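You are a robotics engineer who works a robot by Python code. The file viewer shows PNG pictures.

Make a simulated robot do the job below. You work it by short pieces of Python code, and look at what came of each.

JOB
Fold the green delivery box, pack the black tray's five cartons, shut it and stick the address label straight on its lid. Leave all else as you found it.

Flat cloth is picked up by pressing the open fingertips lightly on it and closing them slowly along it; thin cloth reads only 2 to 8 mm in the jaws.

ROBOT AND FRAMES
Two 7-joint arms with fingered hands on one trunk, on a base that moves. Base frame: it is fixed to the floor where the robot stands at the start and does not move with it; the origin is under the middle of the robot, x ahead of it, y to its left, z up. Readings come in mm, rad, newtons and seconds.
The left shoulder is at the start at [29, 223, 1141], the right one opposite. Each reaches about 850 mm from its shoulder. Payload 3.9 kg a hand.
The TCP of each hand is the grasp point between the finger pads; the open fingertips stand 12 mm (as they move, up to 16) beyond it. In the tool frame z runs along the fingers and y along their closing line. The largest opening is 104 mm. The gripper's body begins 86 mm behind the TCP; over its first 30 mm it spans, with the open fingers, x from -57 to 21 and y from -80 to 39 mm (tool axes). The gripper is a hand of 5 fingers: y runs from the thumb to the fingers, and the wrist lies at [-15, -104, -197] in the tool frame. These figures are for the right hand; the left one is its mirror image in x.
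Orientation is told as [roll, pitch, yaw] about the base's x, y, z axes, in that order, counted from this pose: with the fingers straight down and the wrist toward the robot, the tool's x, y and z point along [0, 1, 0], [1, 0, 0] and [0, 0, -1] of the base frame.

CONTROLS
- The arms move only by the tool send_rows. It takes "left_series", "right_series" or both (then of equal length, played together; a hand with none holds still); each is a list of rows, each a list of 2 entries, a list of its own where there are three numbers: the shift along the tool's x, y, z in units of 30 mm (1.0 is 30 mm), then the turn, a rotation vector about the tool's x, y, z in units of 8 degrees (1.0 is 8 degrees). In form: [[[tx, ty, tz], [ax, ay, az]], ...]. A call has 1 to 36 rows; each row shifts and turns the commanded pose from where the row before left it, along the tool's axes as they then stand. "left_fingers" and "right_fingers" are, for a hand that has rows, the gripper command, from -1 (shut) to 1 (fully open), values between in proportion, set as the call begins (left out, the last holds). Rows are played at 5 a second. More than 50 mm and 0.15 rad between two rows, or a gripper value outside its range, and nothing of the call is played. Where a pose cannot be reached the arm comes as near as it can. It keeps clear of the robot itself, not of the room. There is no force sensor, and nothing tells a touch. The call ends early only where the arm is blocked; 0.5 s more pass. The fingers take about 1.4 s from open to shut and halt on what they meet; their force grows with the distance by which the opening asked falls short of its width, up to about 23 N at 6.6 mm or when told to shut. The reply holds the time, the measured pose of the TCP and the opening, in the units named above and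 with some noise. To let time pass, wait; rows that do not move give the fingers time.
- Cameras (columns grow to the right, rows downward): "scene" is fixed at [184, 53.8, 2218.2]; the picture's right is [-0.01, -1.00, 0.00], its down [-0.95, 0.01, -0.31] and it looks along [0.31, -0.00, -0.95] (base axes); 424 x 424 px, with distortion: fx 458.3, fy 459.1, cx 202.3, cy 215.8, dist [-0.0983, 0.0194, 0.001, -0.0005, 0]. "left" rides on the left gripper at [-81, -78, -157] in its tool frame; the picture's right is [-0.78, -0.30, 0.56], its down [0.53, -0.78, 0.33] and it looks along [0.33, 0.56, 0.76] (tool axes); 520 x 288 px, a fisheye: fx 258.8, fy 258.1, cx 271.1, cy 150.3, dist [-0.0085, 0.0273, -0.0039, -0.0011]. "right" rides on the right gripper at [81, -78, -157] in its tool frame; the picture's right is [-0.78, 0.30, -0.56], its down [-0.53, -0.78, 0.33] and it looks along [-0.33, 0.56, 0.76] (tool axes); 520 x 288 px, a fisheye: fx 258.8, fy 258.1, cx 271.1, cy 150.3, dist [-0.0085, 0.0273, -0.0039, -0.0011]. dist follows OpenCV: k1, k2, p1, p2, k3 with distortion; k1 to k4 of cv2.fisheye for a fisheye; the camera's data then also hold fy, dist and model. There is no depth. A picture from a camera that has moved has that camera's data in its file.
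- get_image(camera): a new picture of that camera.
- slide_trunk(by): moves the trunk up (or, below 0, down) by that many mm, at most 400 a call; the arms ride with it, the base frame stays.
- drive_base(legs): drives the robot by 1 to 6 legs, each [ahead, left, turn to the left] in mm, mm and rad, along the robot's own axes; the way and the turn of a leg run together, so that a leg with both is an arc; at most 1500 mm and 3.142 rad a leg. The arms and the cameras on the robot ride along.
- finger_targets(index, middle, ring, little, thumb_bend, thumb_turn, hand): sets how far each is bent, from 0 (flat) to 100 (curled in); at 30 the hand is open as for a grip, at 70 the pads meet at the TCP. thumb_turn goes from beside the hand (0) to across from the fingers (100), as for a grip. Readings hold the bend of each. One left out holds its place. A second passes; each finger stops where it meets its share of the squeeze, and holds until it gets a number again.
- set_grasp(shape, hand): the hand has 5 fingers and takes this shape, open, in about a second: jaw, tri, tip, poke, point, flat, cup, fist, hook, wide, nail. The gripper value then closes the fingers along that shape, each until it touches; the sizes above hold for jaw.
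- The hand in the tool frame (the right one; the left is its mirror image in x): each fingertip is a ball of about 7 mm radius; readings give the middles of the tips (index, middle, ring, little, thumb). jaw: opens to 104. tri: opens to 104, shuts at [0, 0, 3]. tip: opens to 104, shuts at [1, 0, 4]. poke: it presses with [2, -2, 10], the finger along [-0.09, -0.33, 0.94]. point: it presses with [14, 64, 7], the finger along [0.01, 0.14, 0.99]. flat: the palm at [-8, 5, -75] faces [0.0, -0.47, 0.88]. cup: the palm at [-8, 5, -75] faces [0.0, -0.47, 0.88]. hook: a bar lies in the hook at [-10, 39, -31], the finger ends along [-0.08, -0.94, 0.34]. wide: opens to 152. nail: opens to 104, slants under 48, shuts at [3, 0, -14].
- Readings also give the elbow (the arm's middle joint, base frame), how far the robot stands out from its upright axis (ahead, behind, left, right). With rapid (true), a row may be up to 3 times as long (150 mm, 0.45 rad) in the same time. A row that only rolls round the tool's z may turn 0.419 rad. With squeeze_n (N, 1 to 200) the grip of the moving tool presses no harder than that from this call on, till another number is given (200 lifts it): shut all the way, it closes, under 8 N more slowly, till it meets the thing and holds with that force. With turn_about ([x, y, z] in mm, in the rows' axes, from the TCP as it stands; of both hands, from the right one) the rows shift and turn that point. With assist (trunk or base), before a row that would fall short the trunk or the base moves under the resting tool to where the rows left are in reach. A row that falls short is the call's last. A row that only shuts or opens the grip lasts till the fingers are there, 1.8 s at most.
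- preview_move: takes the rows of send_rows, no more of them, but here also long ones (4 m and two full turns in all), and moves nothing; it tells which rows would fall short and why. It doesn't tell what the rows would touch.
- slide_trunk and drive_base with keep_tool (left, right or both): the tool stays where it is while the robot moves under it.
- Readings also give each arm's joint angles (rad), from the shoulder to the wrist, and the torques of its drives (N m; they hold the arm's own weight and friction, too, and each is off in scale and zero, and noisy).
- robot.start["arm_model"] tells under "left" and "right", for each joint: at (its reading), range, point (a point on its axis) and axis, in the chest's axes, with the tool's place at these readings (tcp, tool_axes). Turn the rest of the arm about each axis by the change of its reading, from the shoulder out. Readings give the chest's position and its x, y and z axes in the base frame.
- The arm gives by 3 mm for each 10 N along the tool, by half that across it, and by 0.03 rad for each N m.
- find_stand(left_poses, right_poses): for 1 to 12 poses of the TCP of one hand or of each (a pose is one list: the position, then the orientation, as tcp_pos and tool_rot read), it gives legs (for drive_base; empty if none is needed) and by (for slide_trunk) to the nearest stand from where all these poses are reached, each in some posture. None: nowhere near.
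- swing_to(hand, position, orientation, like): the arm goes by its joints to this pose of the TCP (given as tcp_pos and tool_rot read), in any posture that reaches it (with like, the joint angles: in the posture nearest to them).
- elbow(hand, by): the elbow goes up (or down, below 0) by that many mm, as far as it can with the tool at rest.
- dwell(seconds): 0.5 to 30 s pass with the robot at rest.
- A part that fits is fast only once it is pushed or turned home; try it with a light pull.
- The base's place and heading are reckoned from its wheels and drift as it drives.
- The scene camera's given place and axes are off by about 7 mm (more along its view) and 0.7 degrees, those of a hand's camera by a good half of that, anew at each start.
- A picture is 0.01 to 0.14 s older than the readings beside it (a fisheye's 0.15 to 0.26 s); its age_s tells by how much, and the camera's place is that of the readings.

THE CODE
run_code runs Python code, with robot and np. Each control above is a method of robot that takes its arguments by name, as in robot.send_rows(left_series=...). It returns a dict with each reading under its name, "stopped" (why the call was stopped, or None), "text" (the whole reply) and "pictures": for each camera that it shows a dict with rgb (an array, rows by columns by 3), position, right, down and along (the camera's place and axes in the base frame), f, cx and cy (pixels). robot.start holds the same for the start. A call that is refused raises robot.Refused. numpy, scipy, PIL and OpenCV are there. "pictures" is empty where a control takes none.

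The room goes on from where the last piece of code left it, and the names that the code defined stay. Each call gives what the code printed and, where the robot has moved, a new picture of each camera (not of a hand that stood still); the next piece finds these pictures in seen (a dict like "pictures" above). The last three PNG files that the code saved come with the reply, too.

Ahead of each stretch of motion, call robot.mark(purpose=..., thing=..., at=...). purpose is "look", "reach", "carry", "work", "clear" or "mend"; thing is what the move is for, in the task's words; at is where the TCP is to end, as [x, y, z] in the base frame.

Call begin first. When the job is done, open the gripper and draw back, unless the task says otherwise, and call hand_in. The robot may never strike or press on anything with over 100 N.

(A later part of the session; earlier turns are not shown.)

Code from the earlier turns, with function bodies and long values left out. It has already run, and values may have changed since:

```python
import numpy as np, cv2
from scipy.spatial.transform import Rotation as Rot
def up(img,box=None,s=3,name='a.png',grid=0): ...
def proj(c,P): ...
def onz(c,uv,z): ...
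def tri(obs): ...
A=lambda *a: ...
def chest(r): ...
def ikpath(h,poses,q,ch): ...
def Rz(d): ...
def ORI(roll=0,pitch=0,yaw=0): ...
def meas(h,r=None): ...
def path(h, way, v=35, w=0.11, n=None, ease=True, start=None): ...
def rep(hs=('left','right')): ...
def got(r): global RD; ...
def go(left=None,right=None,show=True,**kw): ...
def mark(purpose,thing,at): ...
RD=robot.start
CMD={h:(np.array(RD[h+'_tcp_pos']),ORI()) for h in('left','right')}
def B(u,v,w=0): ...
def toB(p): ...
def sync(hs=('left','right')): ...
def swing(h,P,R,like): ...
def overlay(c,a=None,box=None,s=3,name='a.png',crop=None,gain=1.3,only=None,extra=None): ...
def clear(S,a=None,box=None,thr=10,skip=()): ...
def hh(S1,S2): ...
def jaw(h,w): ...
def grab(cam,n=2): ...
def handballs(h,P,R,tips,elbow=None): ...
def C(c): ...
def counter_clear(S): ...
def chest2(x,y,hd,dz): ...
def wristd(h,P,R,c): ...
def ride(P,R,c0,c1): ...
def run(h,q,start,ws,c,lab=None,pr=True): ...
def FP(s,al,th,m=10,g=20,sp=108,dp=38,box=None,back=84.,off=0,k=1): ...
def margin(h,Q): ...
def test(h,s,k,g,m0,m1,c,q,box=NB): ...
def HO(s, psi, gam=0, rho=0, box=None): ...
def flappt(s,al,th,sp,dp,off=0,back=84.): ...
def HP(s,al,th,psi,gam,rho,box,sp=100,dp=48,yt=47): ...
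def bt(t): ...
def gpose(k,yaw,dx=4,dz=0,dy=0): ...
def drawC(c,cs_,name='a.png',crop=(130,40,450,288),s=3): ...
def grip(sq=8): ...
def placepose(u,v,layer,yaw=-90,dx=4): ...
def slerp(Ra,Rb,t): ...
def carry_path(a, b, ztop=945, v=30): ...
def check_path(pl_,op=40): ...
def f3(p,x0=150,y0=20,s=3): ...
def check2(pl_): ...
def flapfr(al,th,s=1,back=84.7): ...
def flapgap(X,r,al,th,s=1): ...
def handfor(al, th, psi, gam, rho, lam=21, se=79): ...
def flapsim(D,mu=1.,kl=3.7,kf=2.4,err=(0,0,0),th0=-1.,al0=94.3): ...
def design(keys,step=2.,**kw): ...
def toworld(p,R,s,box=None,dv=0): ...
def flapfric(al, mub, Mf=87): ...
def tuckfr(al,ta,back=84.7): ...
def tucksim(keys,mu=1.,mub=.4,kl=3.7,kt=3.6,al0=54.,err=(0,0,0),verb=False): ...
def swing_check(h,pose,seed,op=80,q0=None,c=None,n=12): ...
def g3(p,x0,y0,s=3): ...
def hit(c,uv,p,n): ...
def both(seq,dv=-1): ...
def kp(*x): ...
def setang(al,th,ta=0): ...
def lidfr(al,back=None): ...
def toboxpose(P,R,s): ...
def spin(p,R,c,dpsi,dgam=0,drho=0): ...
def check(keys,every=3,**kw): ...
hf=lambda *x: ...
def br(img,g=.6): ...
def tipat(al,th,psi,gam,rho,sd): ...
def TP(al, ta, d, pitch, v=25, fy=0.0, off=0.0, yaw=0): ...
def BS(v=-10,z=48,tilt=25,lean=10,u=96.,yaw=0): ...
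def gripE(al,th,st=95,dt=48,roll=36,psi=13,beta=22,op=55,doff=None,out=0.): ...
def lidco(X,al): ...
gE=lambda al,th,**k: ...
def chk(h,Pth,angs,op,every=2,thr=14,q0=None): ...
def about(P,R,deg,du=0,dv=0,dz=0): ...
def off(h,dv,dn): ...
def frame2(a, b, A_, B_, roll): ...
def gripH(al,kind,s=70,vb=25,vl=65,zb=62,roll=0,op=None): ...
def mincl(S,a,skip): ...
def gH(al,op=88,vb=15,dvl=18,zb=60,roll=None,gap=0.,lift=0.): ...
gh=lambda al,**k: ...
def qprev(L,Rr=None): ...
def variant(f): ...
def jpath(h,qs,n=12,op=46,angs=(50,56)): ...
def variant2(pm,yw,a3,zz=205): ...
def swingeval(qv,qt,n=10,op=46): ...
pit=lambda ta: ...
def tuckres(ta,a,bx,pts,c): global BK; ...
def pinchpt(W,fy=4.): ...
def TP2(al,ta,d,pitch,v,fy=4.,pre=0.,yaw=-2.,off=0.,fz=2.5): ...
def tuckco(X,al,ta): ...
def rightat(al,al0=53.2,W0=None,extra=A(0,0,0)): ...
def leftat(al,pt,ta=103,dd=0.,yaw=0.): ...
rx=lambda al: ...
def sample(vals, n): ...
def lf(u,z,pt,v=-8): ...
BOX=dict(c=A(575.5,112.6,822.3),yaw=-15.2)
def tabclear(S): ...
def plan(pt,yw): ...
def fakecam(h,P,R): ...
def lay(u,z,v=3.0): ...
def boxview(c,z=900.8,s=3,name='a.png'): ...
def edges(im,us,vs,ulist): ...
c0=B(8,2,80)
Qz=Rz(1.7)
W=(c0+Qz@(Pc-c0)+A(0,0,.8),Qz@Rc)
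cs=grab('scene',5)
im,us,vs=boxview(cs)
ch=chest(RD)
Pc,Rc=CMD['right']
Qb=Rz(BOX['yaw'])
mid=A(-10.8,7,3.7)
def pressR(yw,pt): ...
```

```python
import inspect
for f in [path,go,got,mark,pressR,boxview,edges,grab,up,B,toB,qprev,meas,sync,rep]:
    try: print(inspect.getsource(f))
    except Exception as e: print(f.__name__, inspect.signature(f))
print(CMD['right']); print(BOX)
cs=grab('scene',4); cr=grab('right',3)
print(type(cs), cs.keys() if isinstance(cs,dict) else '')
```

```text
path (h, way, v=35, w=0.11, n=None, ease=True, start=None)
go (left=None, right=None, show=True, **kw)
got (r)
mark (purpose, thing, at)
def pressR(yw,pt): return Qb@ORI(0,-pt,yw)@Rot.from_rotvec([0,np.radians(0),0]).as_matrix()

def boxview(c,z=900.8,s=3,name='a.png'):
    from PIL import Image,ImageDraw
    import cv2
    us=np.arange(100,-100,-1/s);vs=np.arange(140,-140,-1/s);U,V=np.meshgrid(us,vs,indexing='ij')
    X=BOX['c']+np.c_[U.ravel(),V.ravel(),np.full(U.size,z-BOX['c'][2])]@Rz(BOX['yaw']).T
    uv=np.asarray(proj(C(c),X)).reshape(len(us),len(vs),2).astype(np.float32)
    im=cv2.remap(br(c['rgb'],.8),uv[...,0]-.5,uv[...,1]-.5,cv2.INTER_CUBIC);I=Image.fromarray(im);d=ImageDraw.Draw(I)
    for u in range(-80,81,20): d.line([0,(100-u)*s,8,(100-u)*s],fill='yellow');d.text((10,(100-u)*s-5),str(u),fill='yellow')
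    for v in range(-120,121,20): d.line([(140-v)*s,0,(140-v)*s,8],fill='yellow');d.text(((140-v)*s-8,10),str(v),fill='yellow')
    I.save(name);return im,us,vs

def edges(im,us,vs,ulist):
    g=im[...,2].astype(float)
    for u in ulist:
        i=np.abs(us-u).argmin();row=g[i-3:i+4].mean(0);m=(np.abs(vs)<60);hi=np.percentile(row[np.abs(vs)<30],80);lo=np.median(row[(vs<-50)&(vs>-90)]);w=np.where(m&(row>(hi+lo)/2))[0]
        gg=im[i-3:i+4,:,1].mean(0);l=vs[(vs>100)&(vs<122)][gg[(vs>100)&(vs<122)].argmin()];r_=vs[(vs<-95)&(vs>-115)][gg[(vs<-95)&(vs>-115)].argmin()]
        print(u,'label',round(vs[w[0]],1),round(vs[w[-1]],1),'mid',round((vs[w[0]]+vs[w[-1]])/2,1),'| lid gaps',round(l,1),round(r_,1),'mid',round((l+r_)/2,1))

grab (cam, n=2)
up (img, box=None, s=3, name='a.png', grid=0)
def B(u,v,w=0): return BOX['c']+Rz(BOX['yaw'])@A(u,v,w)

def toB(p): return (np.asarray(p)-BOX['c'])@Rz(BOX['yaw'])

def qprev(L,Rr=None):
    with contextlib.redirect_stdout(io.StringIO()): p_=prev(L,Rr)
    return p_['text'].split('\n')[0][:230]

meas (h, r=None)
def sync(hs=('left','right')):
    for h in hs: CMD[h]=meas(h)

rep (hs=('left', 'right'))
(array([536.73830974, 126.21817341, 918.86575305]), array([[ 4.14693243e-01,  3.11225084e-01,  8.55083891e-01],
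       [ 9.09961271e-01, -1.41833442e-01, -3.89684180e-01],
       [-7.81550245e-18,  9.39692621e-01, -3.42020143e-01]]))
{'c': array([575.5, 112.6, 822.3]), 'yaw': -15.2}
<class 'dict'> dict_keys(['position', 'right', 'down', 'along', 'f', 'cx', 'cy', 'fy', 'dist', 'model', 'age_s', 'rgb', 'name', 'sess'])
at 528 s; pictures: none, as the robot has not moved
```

```python
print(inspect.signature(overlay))
_=boxview(cs,name='a.png')
up(br(cr['rgb'],.8),s=2,name='b.png')
up(cs['rgb'],s=2,name='c.png')
print({k:(np.round(v,1).tolist() if isinstance(v,(list,np.ndarray)) and k!='pictures' else None) for k,v in RD.items() if 'right' in k and isinstance(v,(list,np.ndarray))})
print([k for k in RD.keys()])
print(RD.get('text'))
```

```text
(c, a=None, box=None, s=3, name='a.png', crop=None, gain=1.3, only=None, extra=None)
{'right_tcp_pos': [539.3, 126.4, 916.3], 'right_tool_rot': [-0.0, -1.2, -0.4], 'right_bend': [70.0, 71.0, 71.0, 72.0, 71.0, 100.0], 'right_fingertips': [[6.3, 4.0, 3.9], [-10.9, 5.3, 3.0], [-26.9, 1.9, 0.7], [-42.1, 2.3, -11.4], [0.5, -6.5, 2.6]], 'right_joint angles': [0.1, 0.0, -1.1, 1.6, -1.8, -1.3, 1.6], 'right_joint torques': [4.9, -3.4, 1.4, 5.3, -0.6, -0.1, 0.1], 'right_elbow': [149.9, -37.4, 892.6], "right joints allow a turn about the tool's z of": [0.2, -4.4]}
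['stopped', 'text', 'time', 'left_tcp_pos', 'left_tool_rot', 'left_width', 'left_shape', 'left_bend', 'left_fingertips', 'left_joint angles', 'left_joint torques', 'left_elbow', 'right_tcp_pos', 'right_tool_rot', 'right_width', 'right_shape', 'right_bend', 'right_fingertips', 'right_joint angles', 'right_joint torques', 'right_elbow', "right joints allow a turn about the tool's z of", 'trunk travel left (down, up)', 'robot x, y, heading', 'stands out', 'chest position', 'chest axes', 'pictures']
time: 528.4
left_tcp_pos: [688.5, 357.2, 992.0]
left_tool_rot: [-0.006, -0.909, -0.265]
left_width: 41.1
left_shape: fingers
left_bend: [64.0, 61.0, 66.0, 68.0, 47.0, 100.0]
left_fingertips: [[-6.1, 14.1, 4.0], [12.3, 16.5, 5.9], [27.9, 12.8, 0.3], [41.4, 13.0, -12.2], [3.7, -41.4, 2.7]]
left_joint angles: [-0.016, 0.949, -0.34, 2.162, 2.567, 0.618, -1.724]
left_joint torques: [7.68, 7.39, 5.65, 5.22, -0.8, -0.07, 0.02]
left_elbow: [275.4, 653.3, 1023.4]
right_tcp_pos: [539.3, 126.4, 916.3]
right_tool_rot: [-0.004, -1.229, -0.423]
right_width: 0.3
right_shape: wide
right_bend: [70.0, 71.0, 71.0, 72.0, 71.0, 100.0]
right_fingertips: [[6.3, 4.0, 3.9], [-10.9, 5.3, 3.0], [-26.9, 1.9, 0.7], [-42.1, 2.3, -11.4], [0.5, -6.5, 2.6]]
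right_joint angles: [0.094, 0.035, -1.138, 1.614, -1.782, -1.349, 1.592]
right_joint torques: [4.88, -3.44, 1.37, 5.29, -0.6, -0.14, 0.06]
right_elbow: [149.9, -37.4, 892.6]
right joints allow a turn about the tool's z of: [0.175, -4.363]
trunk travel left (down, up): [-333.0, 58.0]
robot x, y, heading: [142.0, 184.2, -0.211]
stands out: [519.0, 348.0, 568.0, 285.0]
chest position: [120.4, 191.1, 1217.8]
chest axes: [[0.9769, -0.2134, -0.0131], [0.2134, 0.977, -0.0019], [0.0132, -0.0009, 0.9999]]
at 528 s; pictures: a.png, b.png, c.png
```

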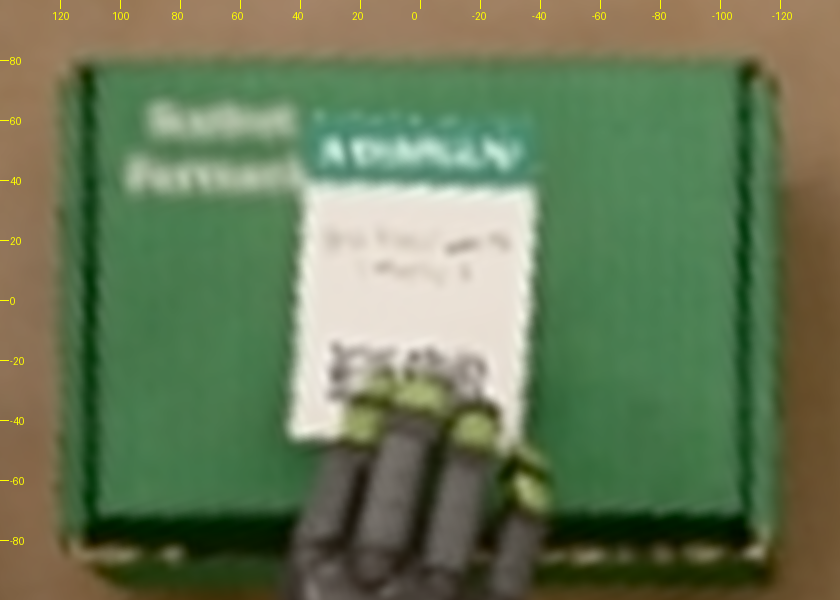

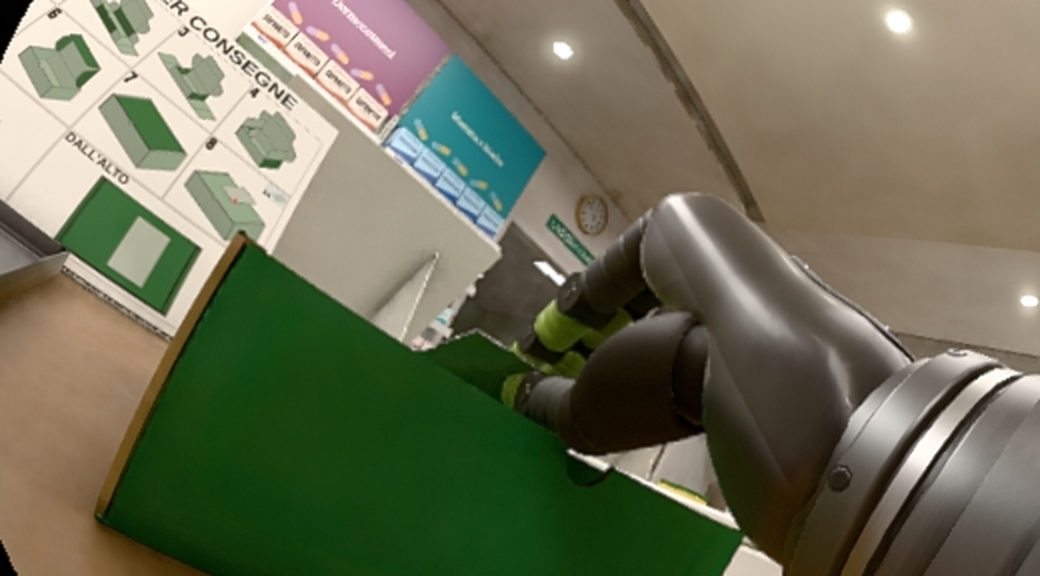

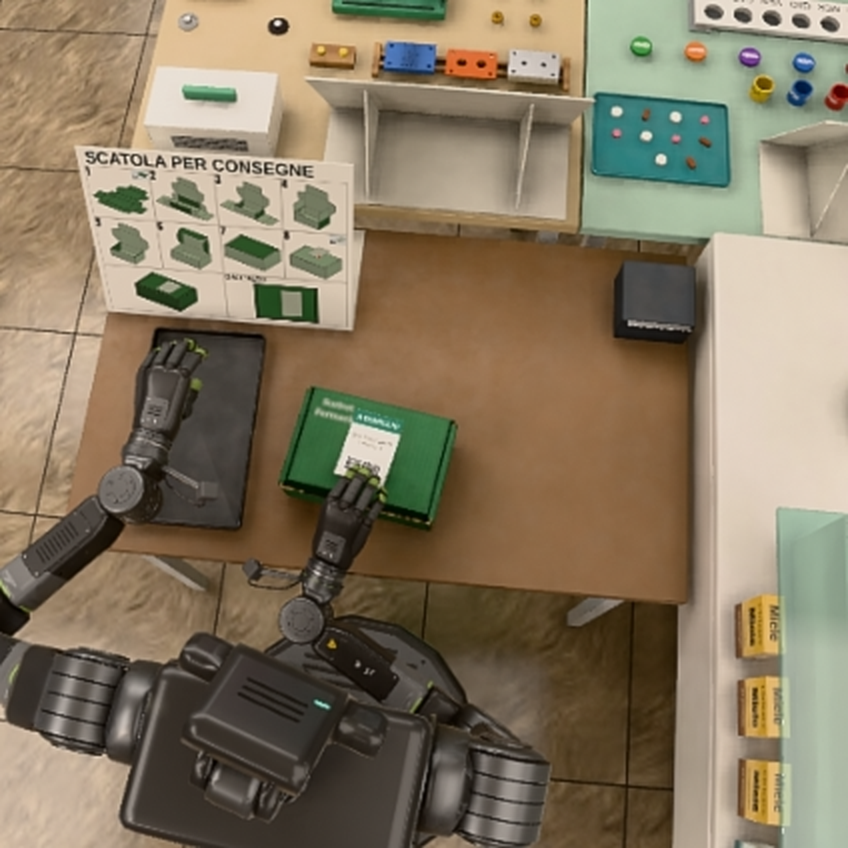

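```python
Pc,Rc=CMD['right']; Qb=Rz(BOX['yaw']); mid=A(-10.8,7,3.7); Rp=pressR(60,-3)
mark('clear','address label',Pc+Qb@A(-22,-4,50))
r=robot.finger_targets(index=50,middle=50,ring=50,little=50,hand='right');got(r)
print(RD['right_bend'],RD['right_tcp_pos'])
way=[(Pc+Qb@A(-14,0,1.5),Rc),(Pc+Qb@A(-28,0,10),Rc),(Pc+Qb@A(-22,-4,50),slerp(Rc,Rp,.25))]
rr=path('right',way,v=14,w=.14)
print(len(rr),qprev(None,rr))
go(right=rr)
cs=grab('scene',4);_=boxview(cs,name='a.png')
```

```text
[63.0, 65.0, 66.0, 66.0, 72.0, 100.0] [539.2, 126.3, 916.3]
7 every row is in reach
t 531.7 stopped None
right tcp [515.3 128.1 966. ] rpy [-14.4 -52.    3.2] err [ 0.8 -0.  -2.9] [-0.2 -0.1 -0.1] w 16.3 elbow [120.0, -70.2, 893.4]
   q [0.028, 0.148, -1.072, 2.14, -1.232, -1.101, 0.915] tau [4.77, -2.57, 1.13, 6.44, -1.09, 0.62, 0.16] bend [56.0, 52.0, 51.0, 52.0, 69.0, 100.0]
   tips [[5.6, 23.0, 5.9], [-9.7, 30.5, 2.9], [-27.7, 30.5, 2.2], [-42.8, 32.6, -10.7], [1.0, -8.4, 3.2]]
at 532 s; pictures: scene, right, a.png
```

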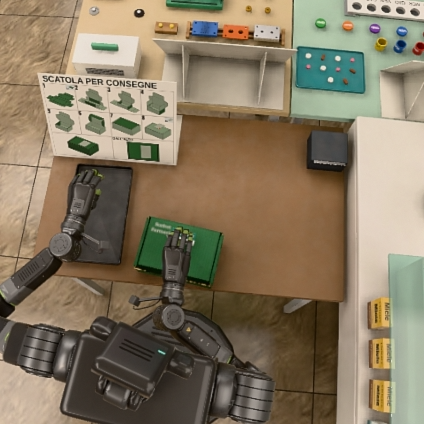

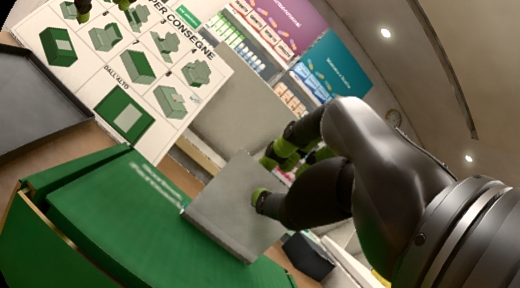

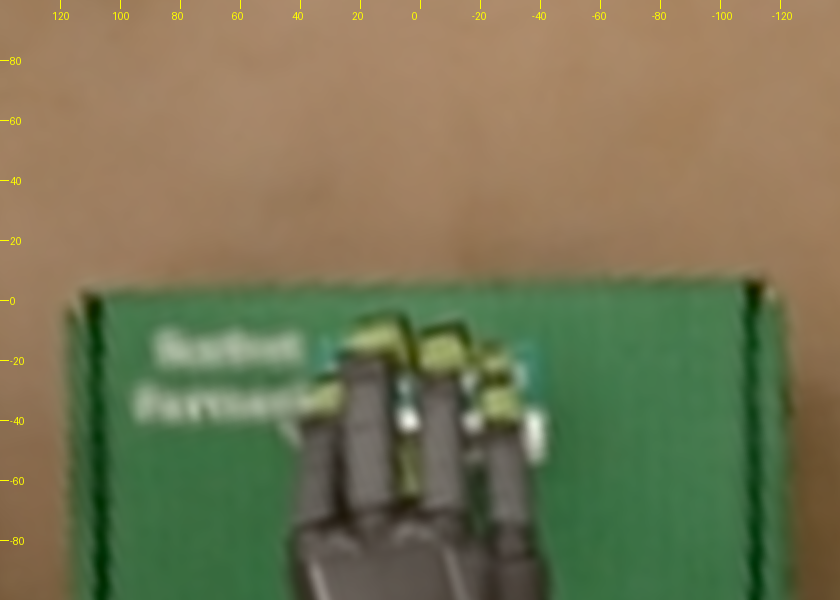

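```python
cr=grab('right',4); cl=grab('left',3)
up(br(cr['rgb'],.8),s=2.5,name='b.png')
up(cs['rgb'],box=(120,195,240,315),s=8,name='c.png')
up(br(cl['rgb'],.8),s=2.5,name='a.png')
```

```text
at 532 s; pictures: b.png, c.png, a.png
```

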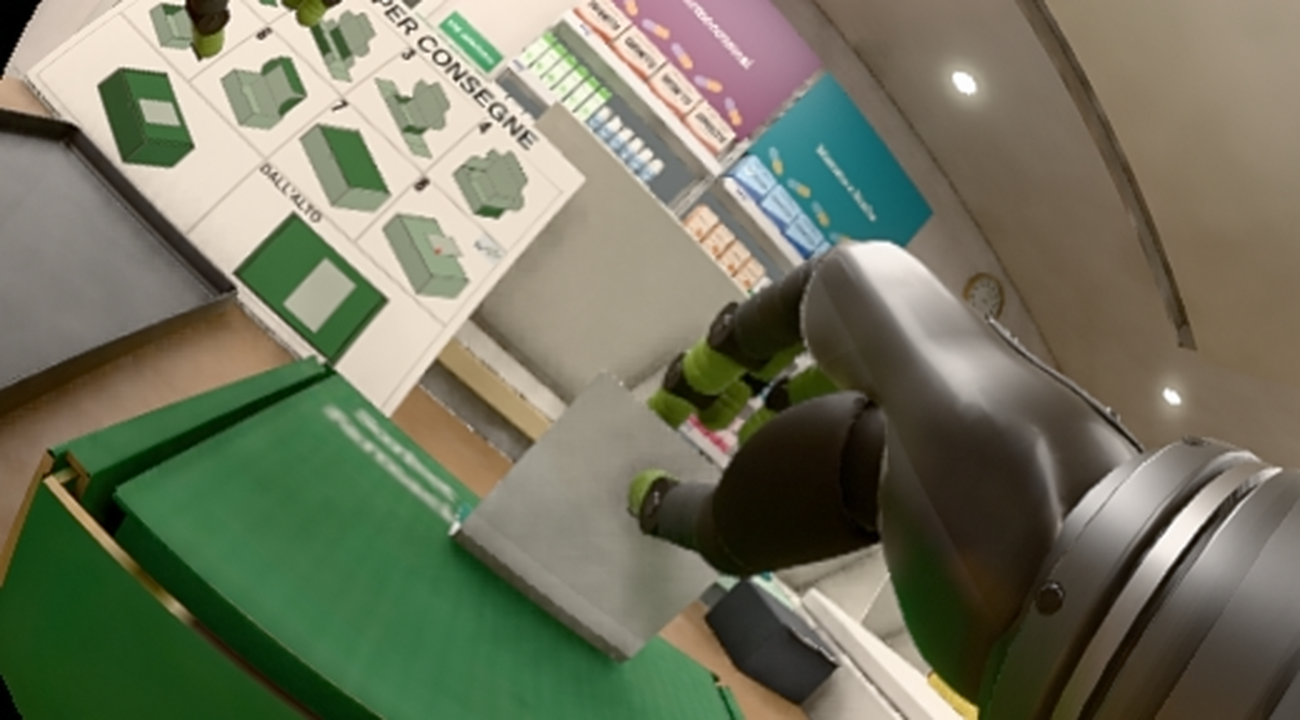

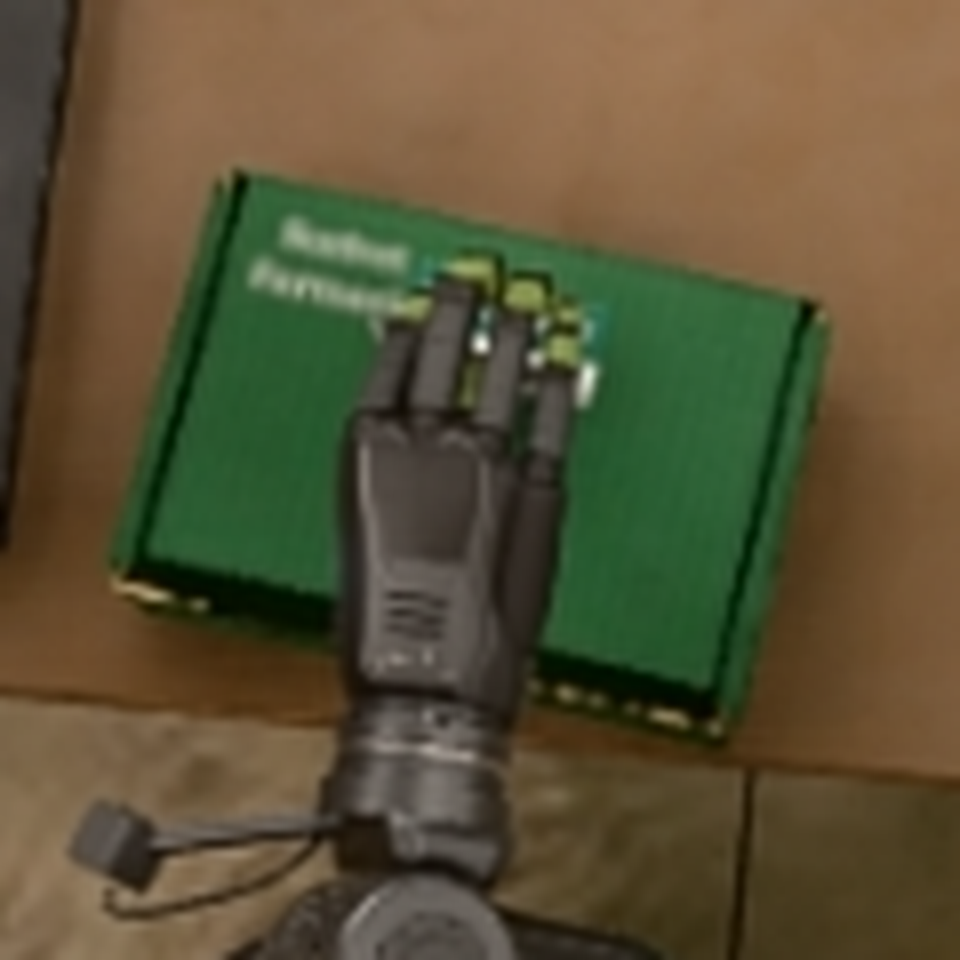

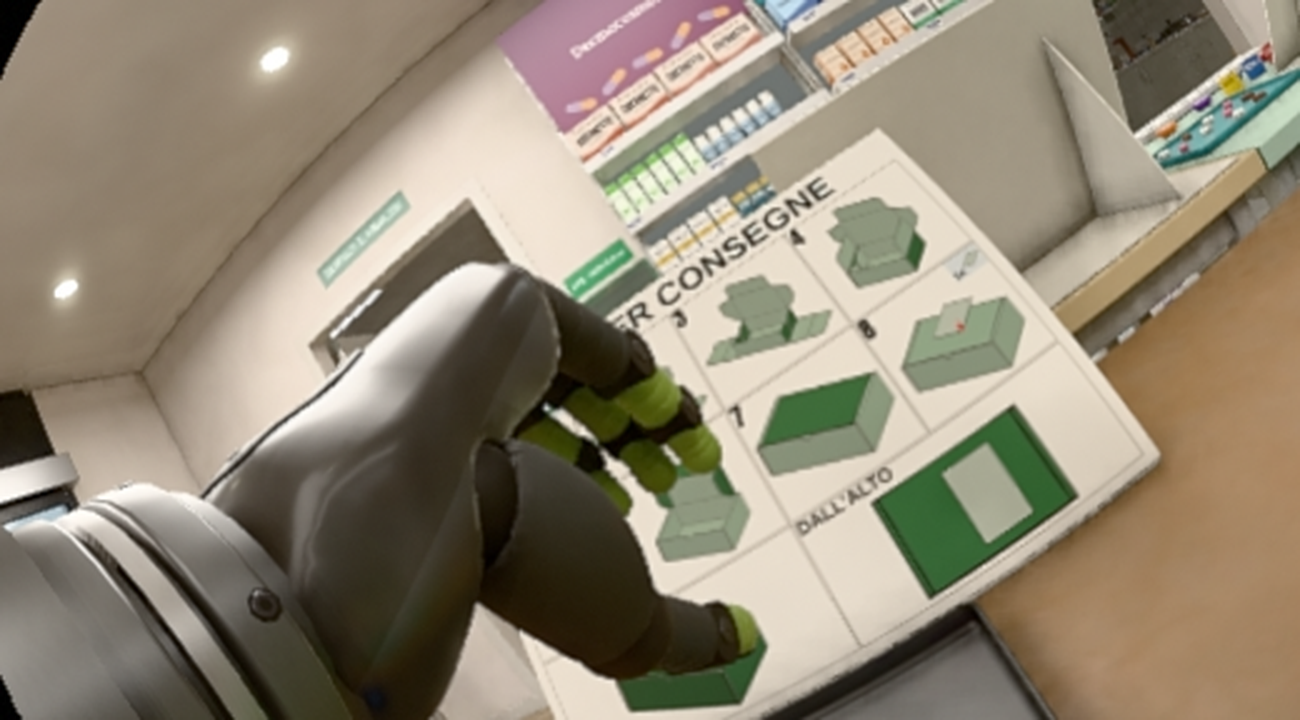

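```python
cr=grab('right',8)
up(br(cr['rgb'],.7),box=(170,120,330,280),s=6,name='b.png',grid=10)
BOXold=dict(BOX)
BOX['c']=B(-74,0,0); BOX['yaw']=-15.2+1.2
cs=grab('scene',8)
im,us,vs=boxview(cs,name='a.png')
P,Rm=meas('right')
tips=P+np.array(RD['right_fingertips'])@Rm.T
print(np.round(toB(tips),1)); print(np.round(np.asarray(proj(C(cr),tips)),1))
print(toB(cr['position']))
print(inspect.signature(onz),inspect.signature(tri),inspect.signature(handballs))
```

```text
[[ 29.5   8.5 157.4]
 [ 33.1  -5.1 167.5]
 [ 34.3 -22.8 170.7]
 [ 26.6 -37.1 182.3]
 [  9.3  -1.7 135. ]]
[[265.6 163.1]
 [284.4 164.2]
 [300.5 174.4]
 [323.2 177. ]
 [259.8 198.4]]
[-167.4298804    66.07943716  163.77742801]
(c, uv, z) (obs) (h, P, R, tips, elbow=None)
at 532 s; pictures: b.png, a.png
```

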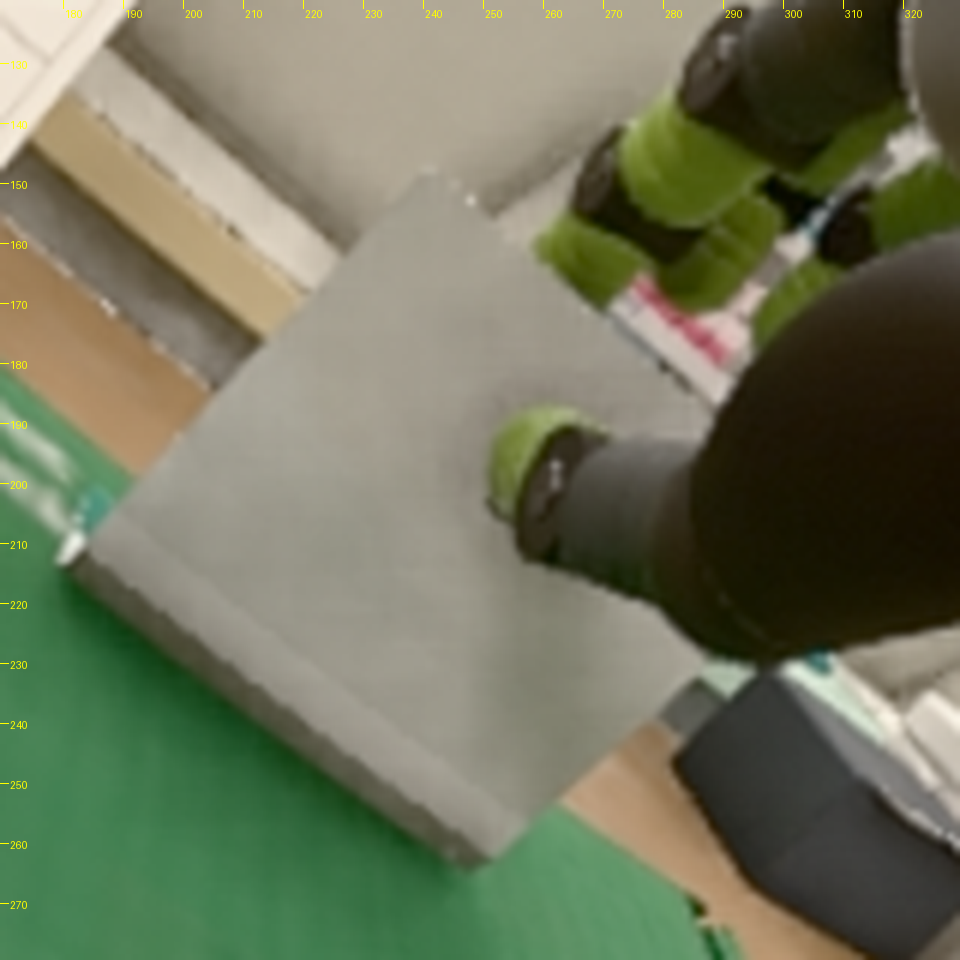

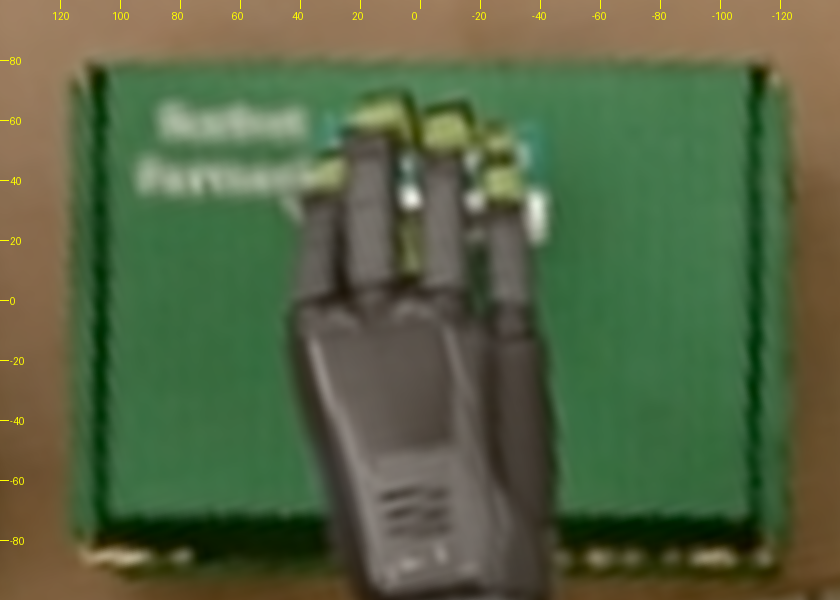

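```python
r=robot.get_image(camera='right')
print([k for k in r.keys()])
print(r['text'][:1500])
BOX['c']=B(-0.5,-4,0)
cs=grab('scene',8)
im,us,vs=boxview(cs,name='a.png')
print(BOX)
for uv in [(179,213),(250,264),(184,203),(186,200)]:
    print(uv,np.round(toB(onz(C(cr),uv,901)),1))
```

```text
['stopped', 'text', 'taken', 'pictures']
taken
{'c': array([502.63594396, 128.24177726, 822.3       ]), 'yaw': -14.0}
(179, 213) [25.6 38.1 78.7]
(250, 264) [ 29.6 -42.6  78.7]
(184, 203) [52.5 36.9 78.7]
(186, 200) [62.8 36.  78.7]
at 532 s; pictures: a.png
```

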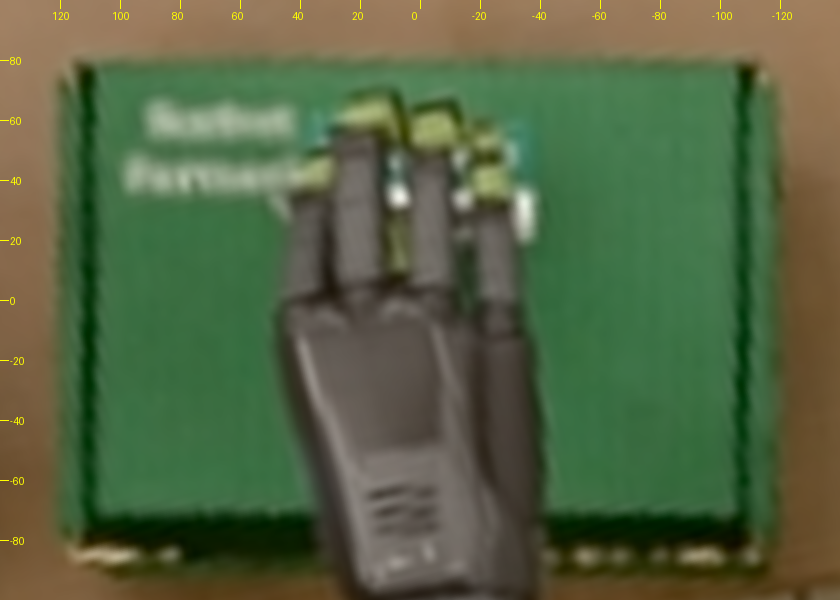

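```python
r=robot.dwell(seconds=0.5);got(r)
print(RD['right_bend'],RD['right_fingertips'],RD['right_width'],RD['right_joint torques'])
Pl,Rl=meas('left'); print(toB(Pl), Rl.round(2))
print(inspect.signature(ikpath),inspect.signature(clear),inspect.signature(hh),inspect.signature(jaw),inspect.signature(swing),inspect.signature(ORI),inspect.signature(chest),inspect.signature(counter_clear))
print(robot.start['arm_model']['left'])
```

```text
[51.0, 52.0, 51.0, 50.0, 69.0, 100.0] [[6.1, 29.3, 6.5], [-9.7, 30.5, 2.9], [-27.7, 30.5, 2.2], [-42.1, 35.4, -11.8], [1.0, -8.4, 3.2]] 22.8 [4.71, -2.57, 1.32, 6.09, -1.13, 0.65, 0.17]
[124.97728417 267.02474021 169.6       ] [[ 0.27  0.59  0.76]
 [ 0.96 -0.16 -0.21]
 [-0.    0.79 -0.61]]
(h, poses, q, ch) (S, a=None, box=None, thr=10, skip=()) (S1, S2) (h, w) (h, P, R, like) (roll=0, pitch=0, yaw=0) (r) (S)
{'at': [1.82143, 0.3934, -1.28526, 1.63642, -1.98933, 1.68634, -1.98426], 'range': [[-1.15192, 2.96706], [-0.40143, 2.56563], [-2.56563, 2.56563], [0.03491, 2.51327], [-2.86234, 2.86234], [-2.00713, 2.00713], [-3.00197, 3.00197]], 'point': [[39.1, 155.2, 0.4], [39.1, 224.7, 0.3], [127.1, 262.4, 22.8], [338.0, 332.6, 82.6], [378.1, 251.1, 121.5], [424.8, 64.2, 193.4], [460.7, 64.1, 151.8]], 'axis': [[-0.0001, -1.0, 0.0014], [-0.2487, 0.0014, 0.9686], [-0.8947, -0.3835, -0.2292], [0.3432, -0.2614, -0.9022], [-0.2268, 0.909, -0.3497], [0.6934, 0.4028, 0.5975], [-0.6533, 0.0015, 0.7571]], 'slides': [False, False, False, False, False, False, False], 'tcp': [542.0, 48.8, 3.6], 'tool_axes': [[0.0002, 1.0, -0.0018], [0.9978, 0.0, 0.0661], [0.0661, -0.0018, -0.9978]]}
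at 532 s; pictures: scene, right
```

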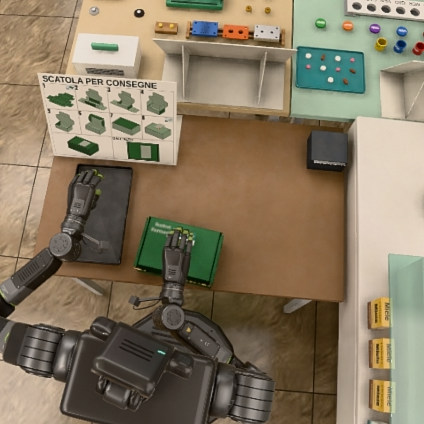

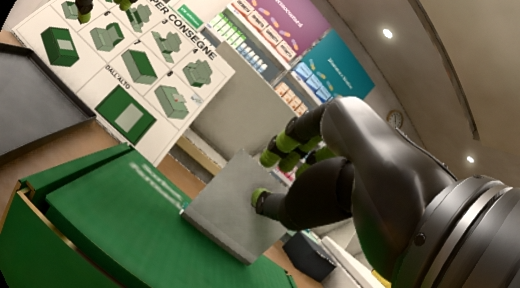

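```python
cr0=cr; cr=grab('right',8)
from PIL import Image
a0=br(cr0['rgb'],.7)[120:280,170:330]; a1=br(cr['rgb'],.7)[120:280,170:330]
d=np.clip(np.abs(a0.astype(int)-a1.astype(int))*5,0,255).astype(np.uint8)
Image.fromarray(np.hstack([a0,a1,d])).resize((480*3,160*3),Image.BICUBIC).save('a.png')
up(br(cr['rgb'],.7),box=(220,130,310,220),s=10,name='b.png',grid=10)
```

```text
at 532 s; pictures: a.png, b.png
```

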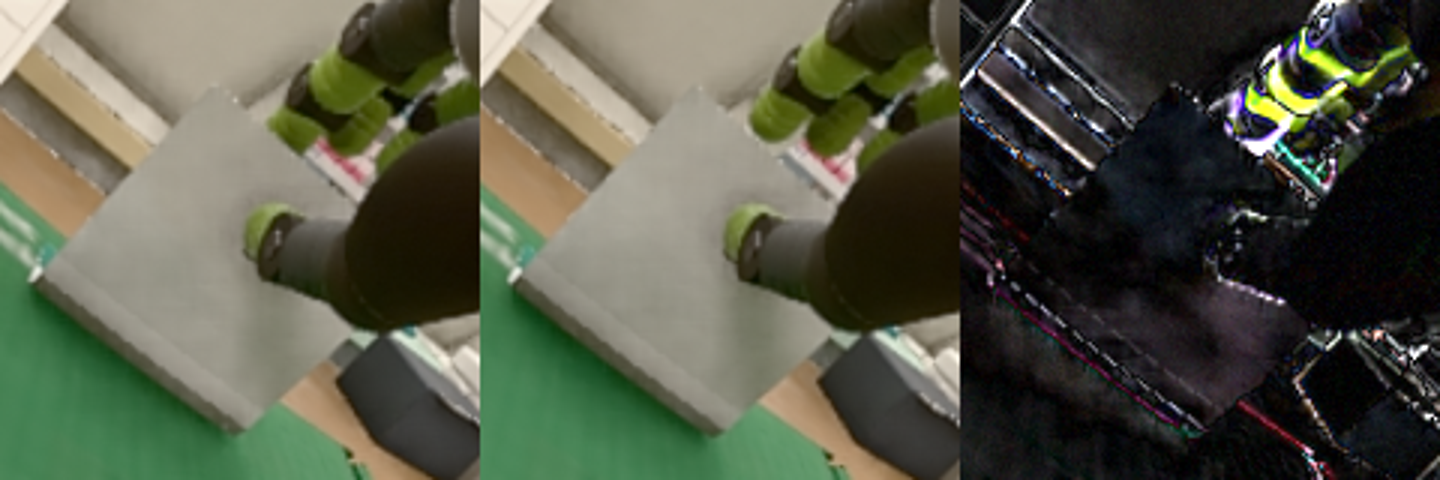

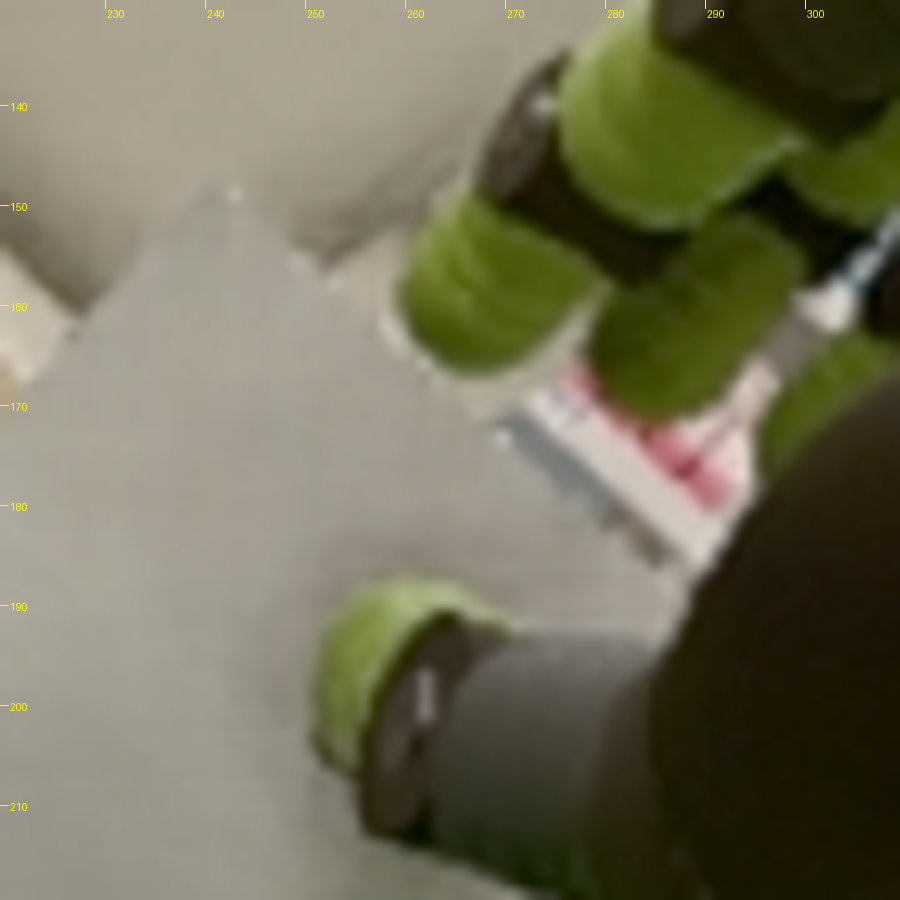

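```python
Qb=Rz(BOX['yaw'])
print(RD['left_fingertips'], jaw('left',0))
Pr,Rr_=meas('right')
SR=handballs('right',Pr,Rr_,np.array(RD['right_fingertips']),RD['right_elbow'])
print(type(SR),len(SR),SR[0] if isinstance(SR,list) else None)
for yw in [0,-20,-40,-60,-75,-90]:
    for pt in [0,20,40,55]:
        Rl=Qb@ORI(0,-pt,yw); Pl_=B(46,22,87)
        SL=handballs('left',Pl_,Rl,jaw('left',0))
        rr=path('left',[(B(70,110,140),slerp(CMD['left'][1],Rl,.9)),(Pl_,Rl)],v=35,w=.14)
        print(yw,pt,'hh',hh(SL,SR),len(rr),qprev(rr)[:200])
```

```text
[[-6.1, 14.1, 4.0], [12.3, 16.5, 5.9], [27.9, 12.8, 0.3], [41.4, 13.0, -12.2], [3.7, -41.4, 2.7]] [[ -6.   7.   4.]
 [ 11.   7.   4.]
 [ 27.   8.   0.]
 [ 42.  10. -12.]
 [ -0.  -8.   3.]]
<class 'list'> 85 ('index1', array([ 476.31667651,  149.89134531, 1031.09516534]), 9)
0 0 hh palm-index1:-18 11 left hand would fall short: row 2, 3, 4, 5, 6, 7, 8, 9, 10 (row 2: joint 5 at its end (1 is at the shoulder); short by 7.0 mm and 0.052 rad; another posture of the arm reaches the last pose; with assi
0 20 hh wrist-palm:-30 10 left hand would fall short: row 3, 4, 5, 6 (row 3: joint 5 at its end (1 is at the shoulder); short by 16.0 mm and 0.052 rad; the last pose is in reach with the trunk moved by -50.0 mm; with assist th
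0 40 hh wrist-stalk:-44 10 left hand would fall short: row 10 (row 10: the arm would meet the other arm; short by 16.0 mm and 0.0 rad; the last pose is in reach with the trunk moved by -50.0 mm; with assist the robot looks for 
0 55 hh palm-thumb:-8 10 every row is in reach
-20 0 hh palm-index1:-12 12 left hand would fall short: row 3, 4, 5, 6, 7, 8, 9, 10, 11, 12 (row 3: joint 3, 5 at its end (1 is at the shoulder); short by 4.0 mm and 0.035 rad; another posture of the arm reaches the last pose; w
-20 20 hh cam-palm:-19 10 left hand would fall short: row 4, 5, 6, 7, 8, 9, 10 (row 4: joint 3, 5 at its end (1 is at the shoulder); short by 11.0 mm and 0.035 rad; another posture of the arm reaches the last pose; with assist
-20 40 hh cam-wrist:-28 10 every row is in reach
-20 55 hh wrist-cam:-2 10 every row is in reach
-40 0 hh palm-index2:-4 13 left hand would fall short: row 4, 5, 6, 7, 8, 9, 11 (row 4: joint 3, 5 at its end (1 is at the shoulder); short by 8.0 mm and 0.07 rad; another posture of the arm reaches the last pose; with assist t
-40 20 hh palm-index2:-10 11 every row is in reach
-40 40 hh cam-cam:-6 10 every row is in reach
-40 55 hh cam-cam:13 10 every row is in reach
-60 0 hh palm-index2:-5 14 left hand would fall short: row 5, 6, 7, 8, 9, 11 (row 5: joint 3, 5 at its end (1 is at the shoulder); short by 6.0 mm and 0.052 rad; another posture of the arm reaches the last pose; with assist the
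-60 20 hh index1-indexT:-7 13 every row is in reach
-60 40 hh index1-indexT:7 12 every row is in reach
-60 55 hh index1-indexT:19 12 every row is in reach
-75 0 hh palm-middleT:-9 16 left hand would fall short: row 7, 8, 9, 11 (row 7: joint 3, 5 at its end (1 is at the shoulder); short by 15.0 mm and 0.122 rad; another posture of the arm reaches the last pose; with assist the robo
-75 20 hh index1-indexT:-7 15 every row is in reach
-75 40 hh index1-indexT:9 14 every row is in reach
-75 55 hh middle1-indexT:21 14 every row is in reach
-90 0 hh palm-middleT:-12 18 every row is in reach
-90 20 hh index1-indexT:-7 17 every row is in reach
-90 40 hh index1-indexT:11 16 every row is in reach
-90 55 hh middle1-indexT:21 16 every row is in reach
at 532 s; pictures: scene
```

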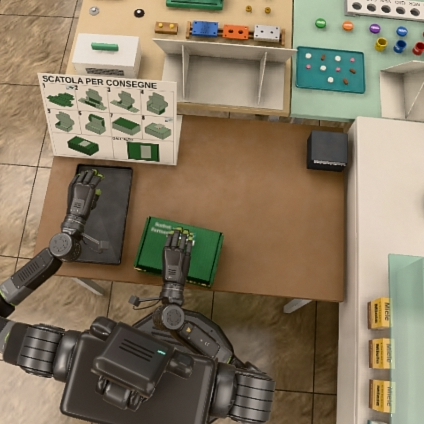

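```python
Rl=Qb@ORI(0,-50,-82); thL=A(0,-8,3)
def PL(u,v,z): return B(u,v,z)-Rl@thL
wayL=[(PL(70,150,150),slerp(CMD['left'][1],Rl,.7)),(PL(48,70,112),Rl),(PL(46,24,97),Rl)]
rl=path('left',wayL,v=35,w=.14); print(len(rl),qprev(rl))
th=A(1.0,-8.4,3.2); Pc,Rc=CMD['right']; Pm,Rm=meas('right')
err=Pm-Pc; print('err',err,'thumb',toB(Pm+Rm@th))
v0=toB(Pm+Rm@th)[1]
def thumbway(Rend):
    W=[]
    L=[(60,58.5),(45,60),(30,62),(17,64),(13,80),(13,100)]
    for i,(ang,r_) in enumerate(L):
        R_=slerp(Rc,Rend,min(1,(i+1)/4))
        W.append((B(27-r_*np.cos(np.radians(ang)),v0,79.5+r_*np.sin(np.radians(ang)))-R_@th-err,R_))
    return W
SL=handballs('left',PL(46,20,86),Rl,jaw('left',0))
for nm,Re in [('same',Rc),('y30p45',Qb@ORI(0,-45,30)),('y20p50',Qb@ORI(0,-50,20)),('y40p35',Qb@ORI(0,-35,40)),('y0p55',Qb@ORI(0,-55,0))]:
    W=thumbway(Re); rr=path('right',W,v=12,w=.12)
    print(nm,len(rr),qprev(None,rr)[:170],[hh(SL,handballs('right',p,R_,np.array(RD['right_fingertips']))) for p,R_ in W])
for p,R_ in wayL: print(hh(handballs('left',p,R_,jaw('left',0)),SR))
print(Rot.from_matrix(Qb.T@Rc@ORI(0,0,0).T).as_euler('xyz',degrees=True))
```

```text
17 every row is in reach
err [ 0.44080985 -0.02626937 -2.46575305] thumb [  9.4623947    2.26083848 135.41854662]
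same 10 every row is in reach ['index1-indexT:13', 'index1-indexT:19', 'index1-indexT:27', 'index1-indexT:35', 'index1-indexT:51', 'index1-indexT:70']
y30p45 10 every row is in reach ['index1-indexT:12', 'index1-indexT:18', 'index1-middleT:27', 'index2-ringT:31', 'index1-ringT:45', 'index1-ringT:63']
y20p50 10 every row is in reach ['index1-indexT:13', 'index1-indexT:19', 'index1-indexT:28', 'index1-middleT:35', 'index1-middleT:51', 'index1-middleT:70']
y40p35 11 every row is in reach ['index1-indexT:10', 'index1-indexT:16', 'index1-ringT:22', 'index2-ringT:21', 'index2-ringT:37', 'index1-littleT:55']
y0p55 10 every row is in reach ['index1-indexT:15', 'index1-indexT:21', 'index1-indexT:29', 'index1-indexT:36', 'index1-indexT:52', 'index1-indexT:71']
indexT-indexT:114
middle1-indexT:37
index1-indexT:5
[-14.10808818 -51.92472743  16.95021538]
at 532 s; pictures: scene
```

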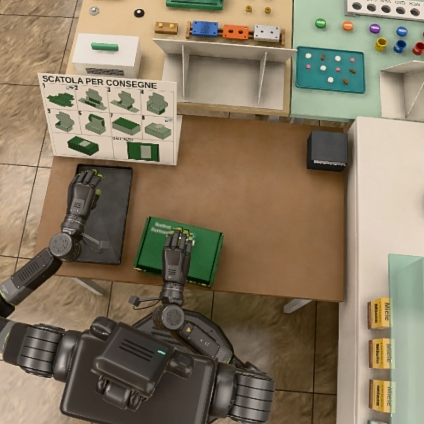

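```python
Rl=Qb@ORI(0,-50,-88)
wayL=[(PL(72,150,150),slerp(CMD['left'][1],Rl,.7)),(PL(52,75,108),Rl),(PL(48,33,95),Rl)]
rl=path('left',wayL,v=35,w=.14); print(len(rl),qprev(rl))
for p,R_ in wayL+[(PL(48,25,86),Rl)]:
    S=handballs('left',p,R_,jaw('left',0))
    low=sorted([(round(toB(c)[2]-r_,1),n,np.round(toB(c)[:2]).tolist()) for n,c,r_ in S])[:4]
    print(hh(S,SR),low)
ok='every row' in qprev(rl)
if ok:
    mark('mend','address label',wayL[-1][0])
    go(left=rl,left_fingers=-1,squeeze_n=200)
    cl=grab('left',4); up(br(cl['rgb'],.8),s=2.5,name='a.png')
    cr=grab('right',4); up(br(cr['rgb'],.8),s=2.5,name='b.png')
    P,Rm_=meas('left'); print(np.round(toB(P+np.array(RD['left_fingertips'])@Rm_.T),1),RD['left_shape'])
```

```text
17 every row is in reach
indexT-indexT:114 [(np.float64(142.7), 'thumbT', [71.0, 150.0]), (np.float64(145.2), 'thumb', [66.0, 158.0]), (np.float64(148.3), 'thumb', [61.0, 168.0]), (np.float64(151.4), 'thumb', [56.0, 178.0])]
middle1-indexT:42 [(np.float64(100.7), 'thumbT', [52.0, 75.0]), (np.float64(103.3), 'thumb', [52.0, 85.0]), (np.float64(106.5), 'thumb', [51.0, 96.0]), (np.float64(109.8), 'thumb', [51.0, 107.0])]
index1-indexT:13 [(np.float64(87.7), 'thumbT', [48.0, 33.0]), (np.float64(90.3), 'thumb', [48.0, 43.0]), (np.float64(93.5), 'thumb', [47.0, 54.0]), (np.float64(96.8), 'thumb', [47.0, 65.0])]
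index1-indexT:15 [(np.float64(78.7), 'thumbT', [48.0, 25.0]), (np.float64(81.3), 'thumb', [48.0, 35.0]), (np.float64(84.5), 'thumb', [47.0, 46.0]), (np.float64(87.8), 'thumb', [47.0, 57.0])]
t 536.0 stopped None
left tcp [557.2 144.7 925.2] rpy [  -0.2  -50.  -101.6] err [ 0.6 -1.2 -0.2] [0.1 0.1 0.2] w 0.0 elbow [380.0, 547.4, 982.4]
   q [0.487, 0.627, -0.674, 1.546, 2.265, -1.051, -1.52] tau [13.5, 3.29, 4.8, 4.64, 1.04, 0.03, -0.12] bend [70.0, 72.0, 71.0, 71.0, 74.0, 100.0]
   tips [[-5.5, 3.8, 4.7], [12.4, 1.2, 2.8], [27.7, 4.2, -0.1], [42.6, 5.7, -11.8], [2.1, 0.7, 0.0]]
[[ 43.7  22.9 102.8]
 [ 61.5  26.7 102. ]
 [ 76.7  27.6 106.1]
 [ 91.4  36.2 114.7]
 [ 51.1  28.8 103.4]] jaw
at 537 s; pictures: scene, left, a.png, b.png
```

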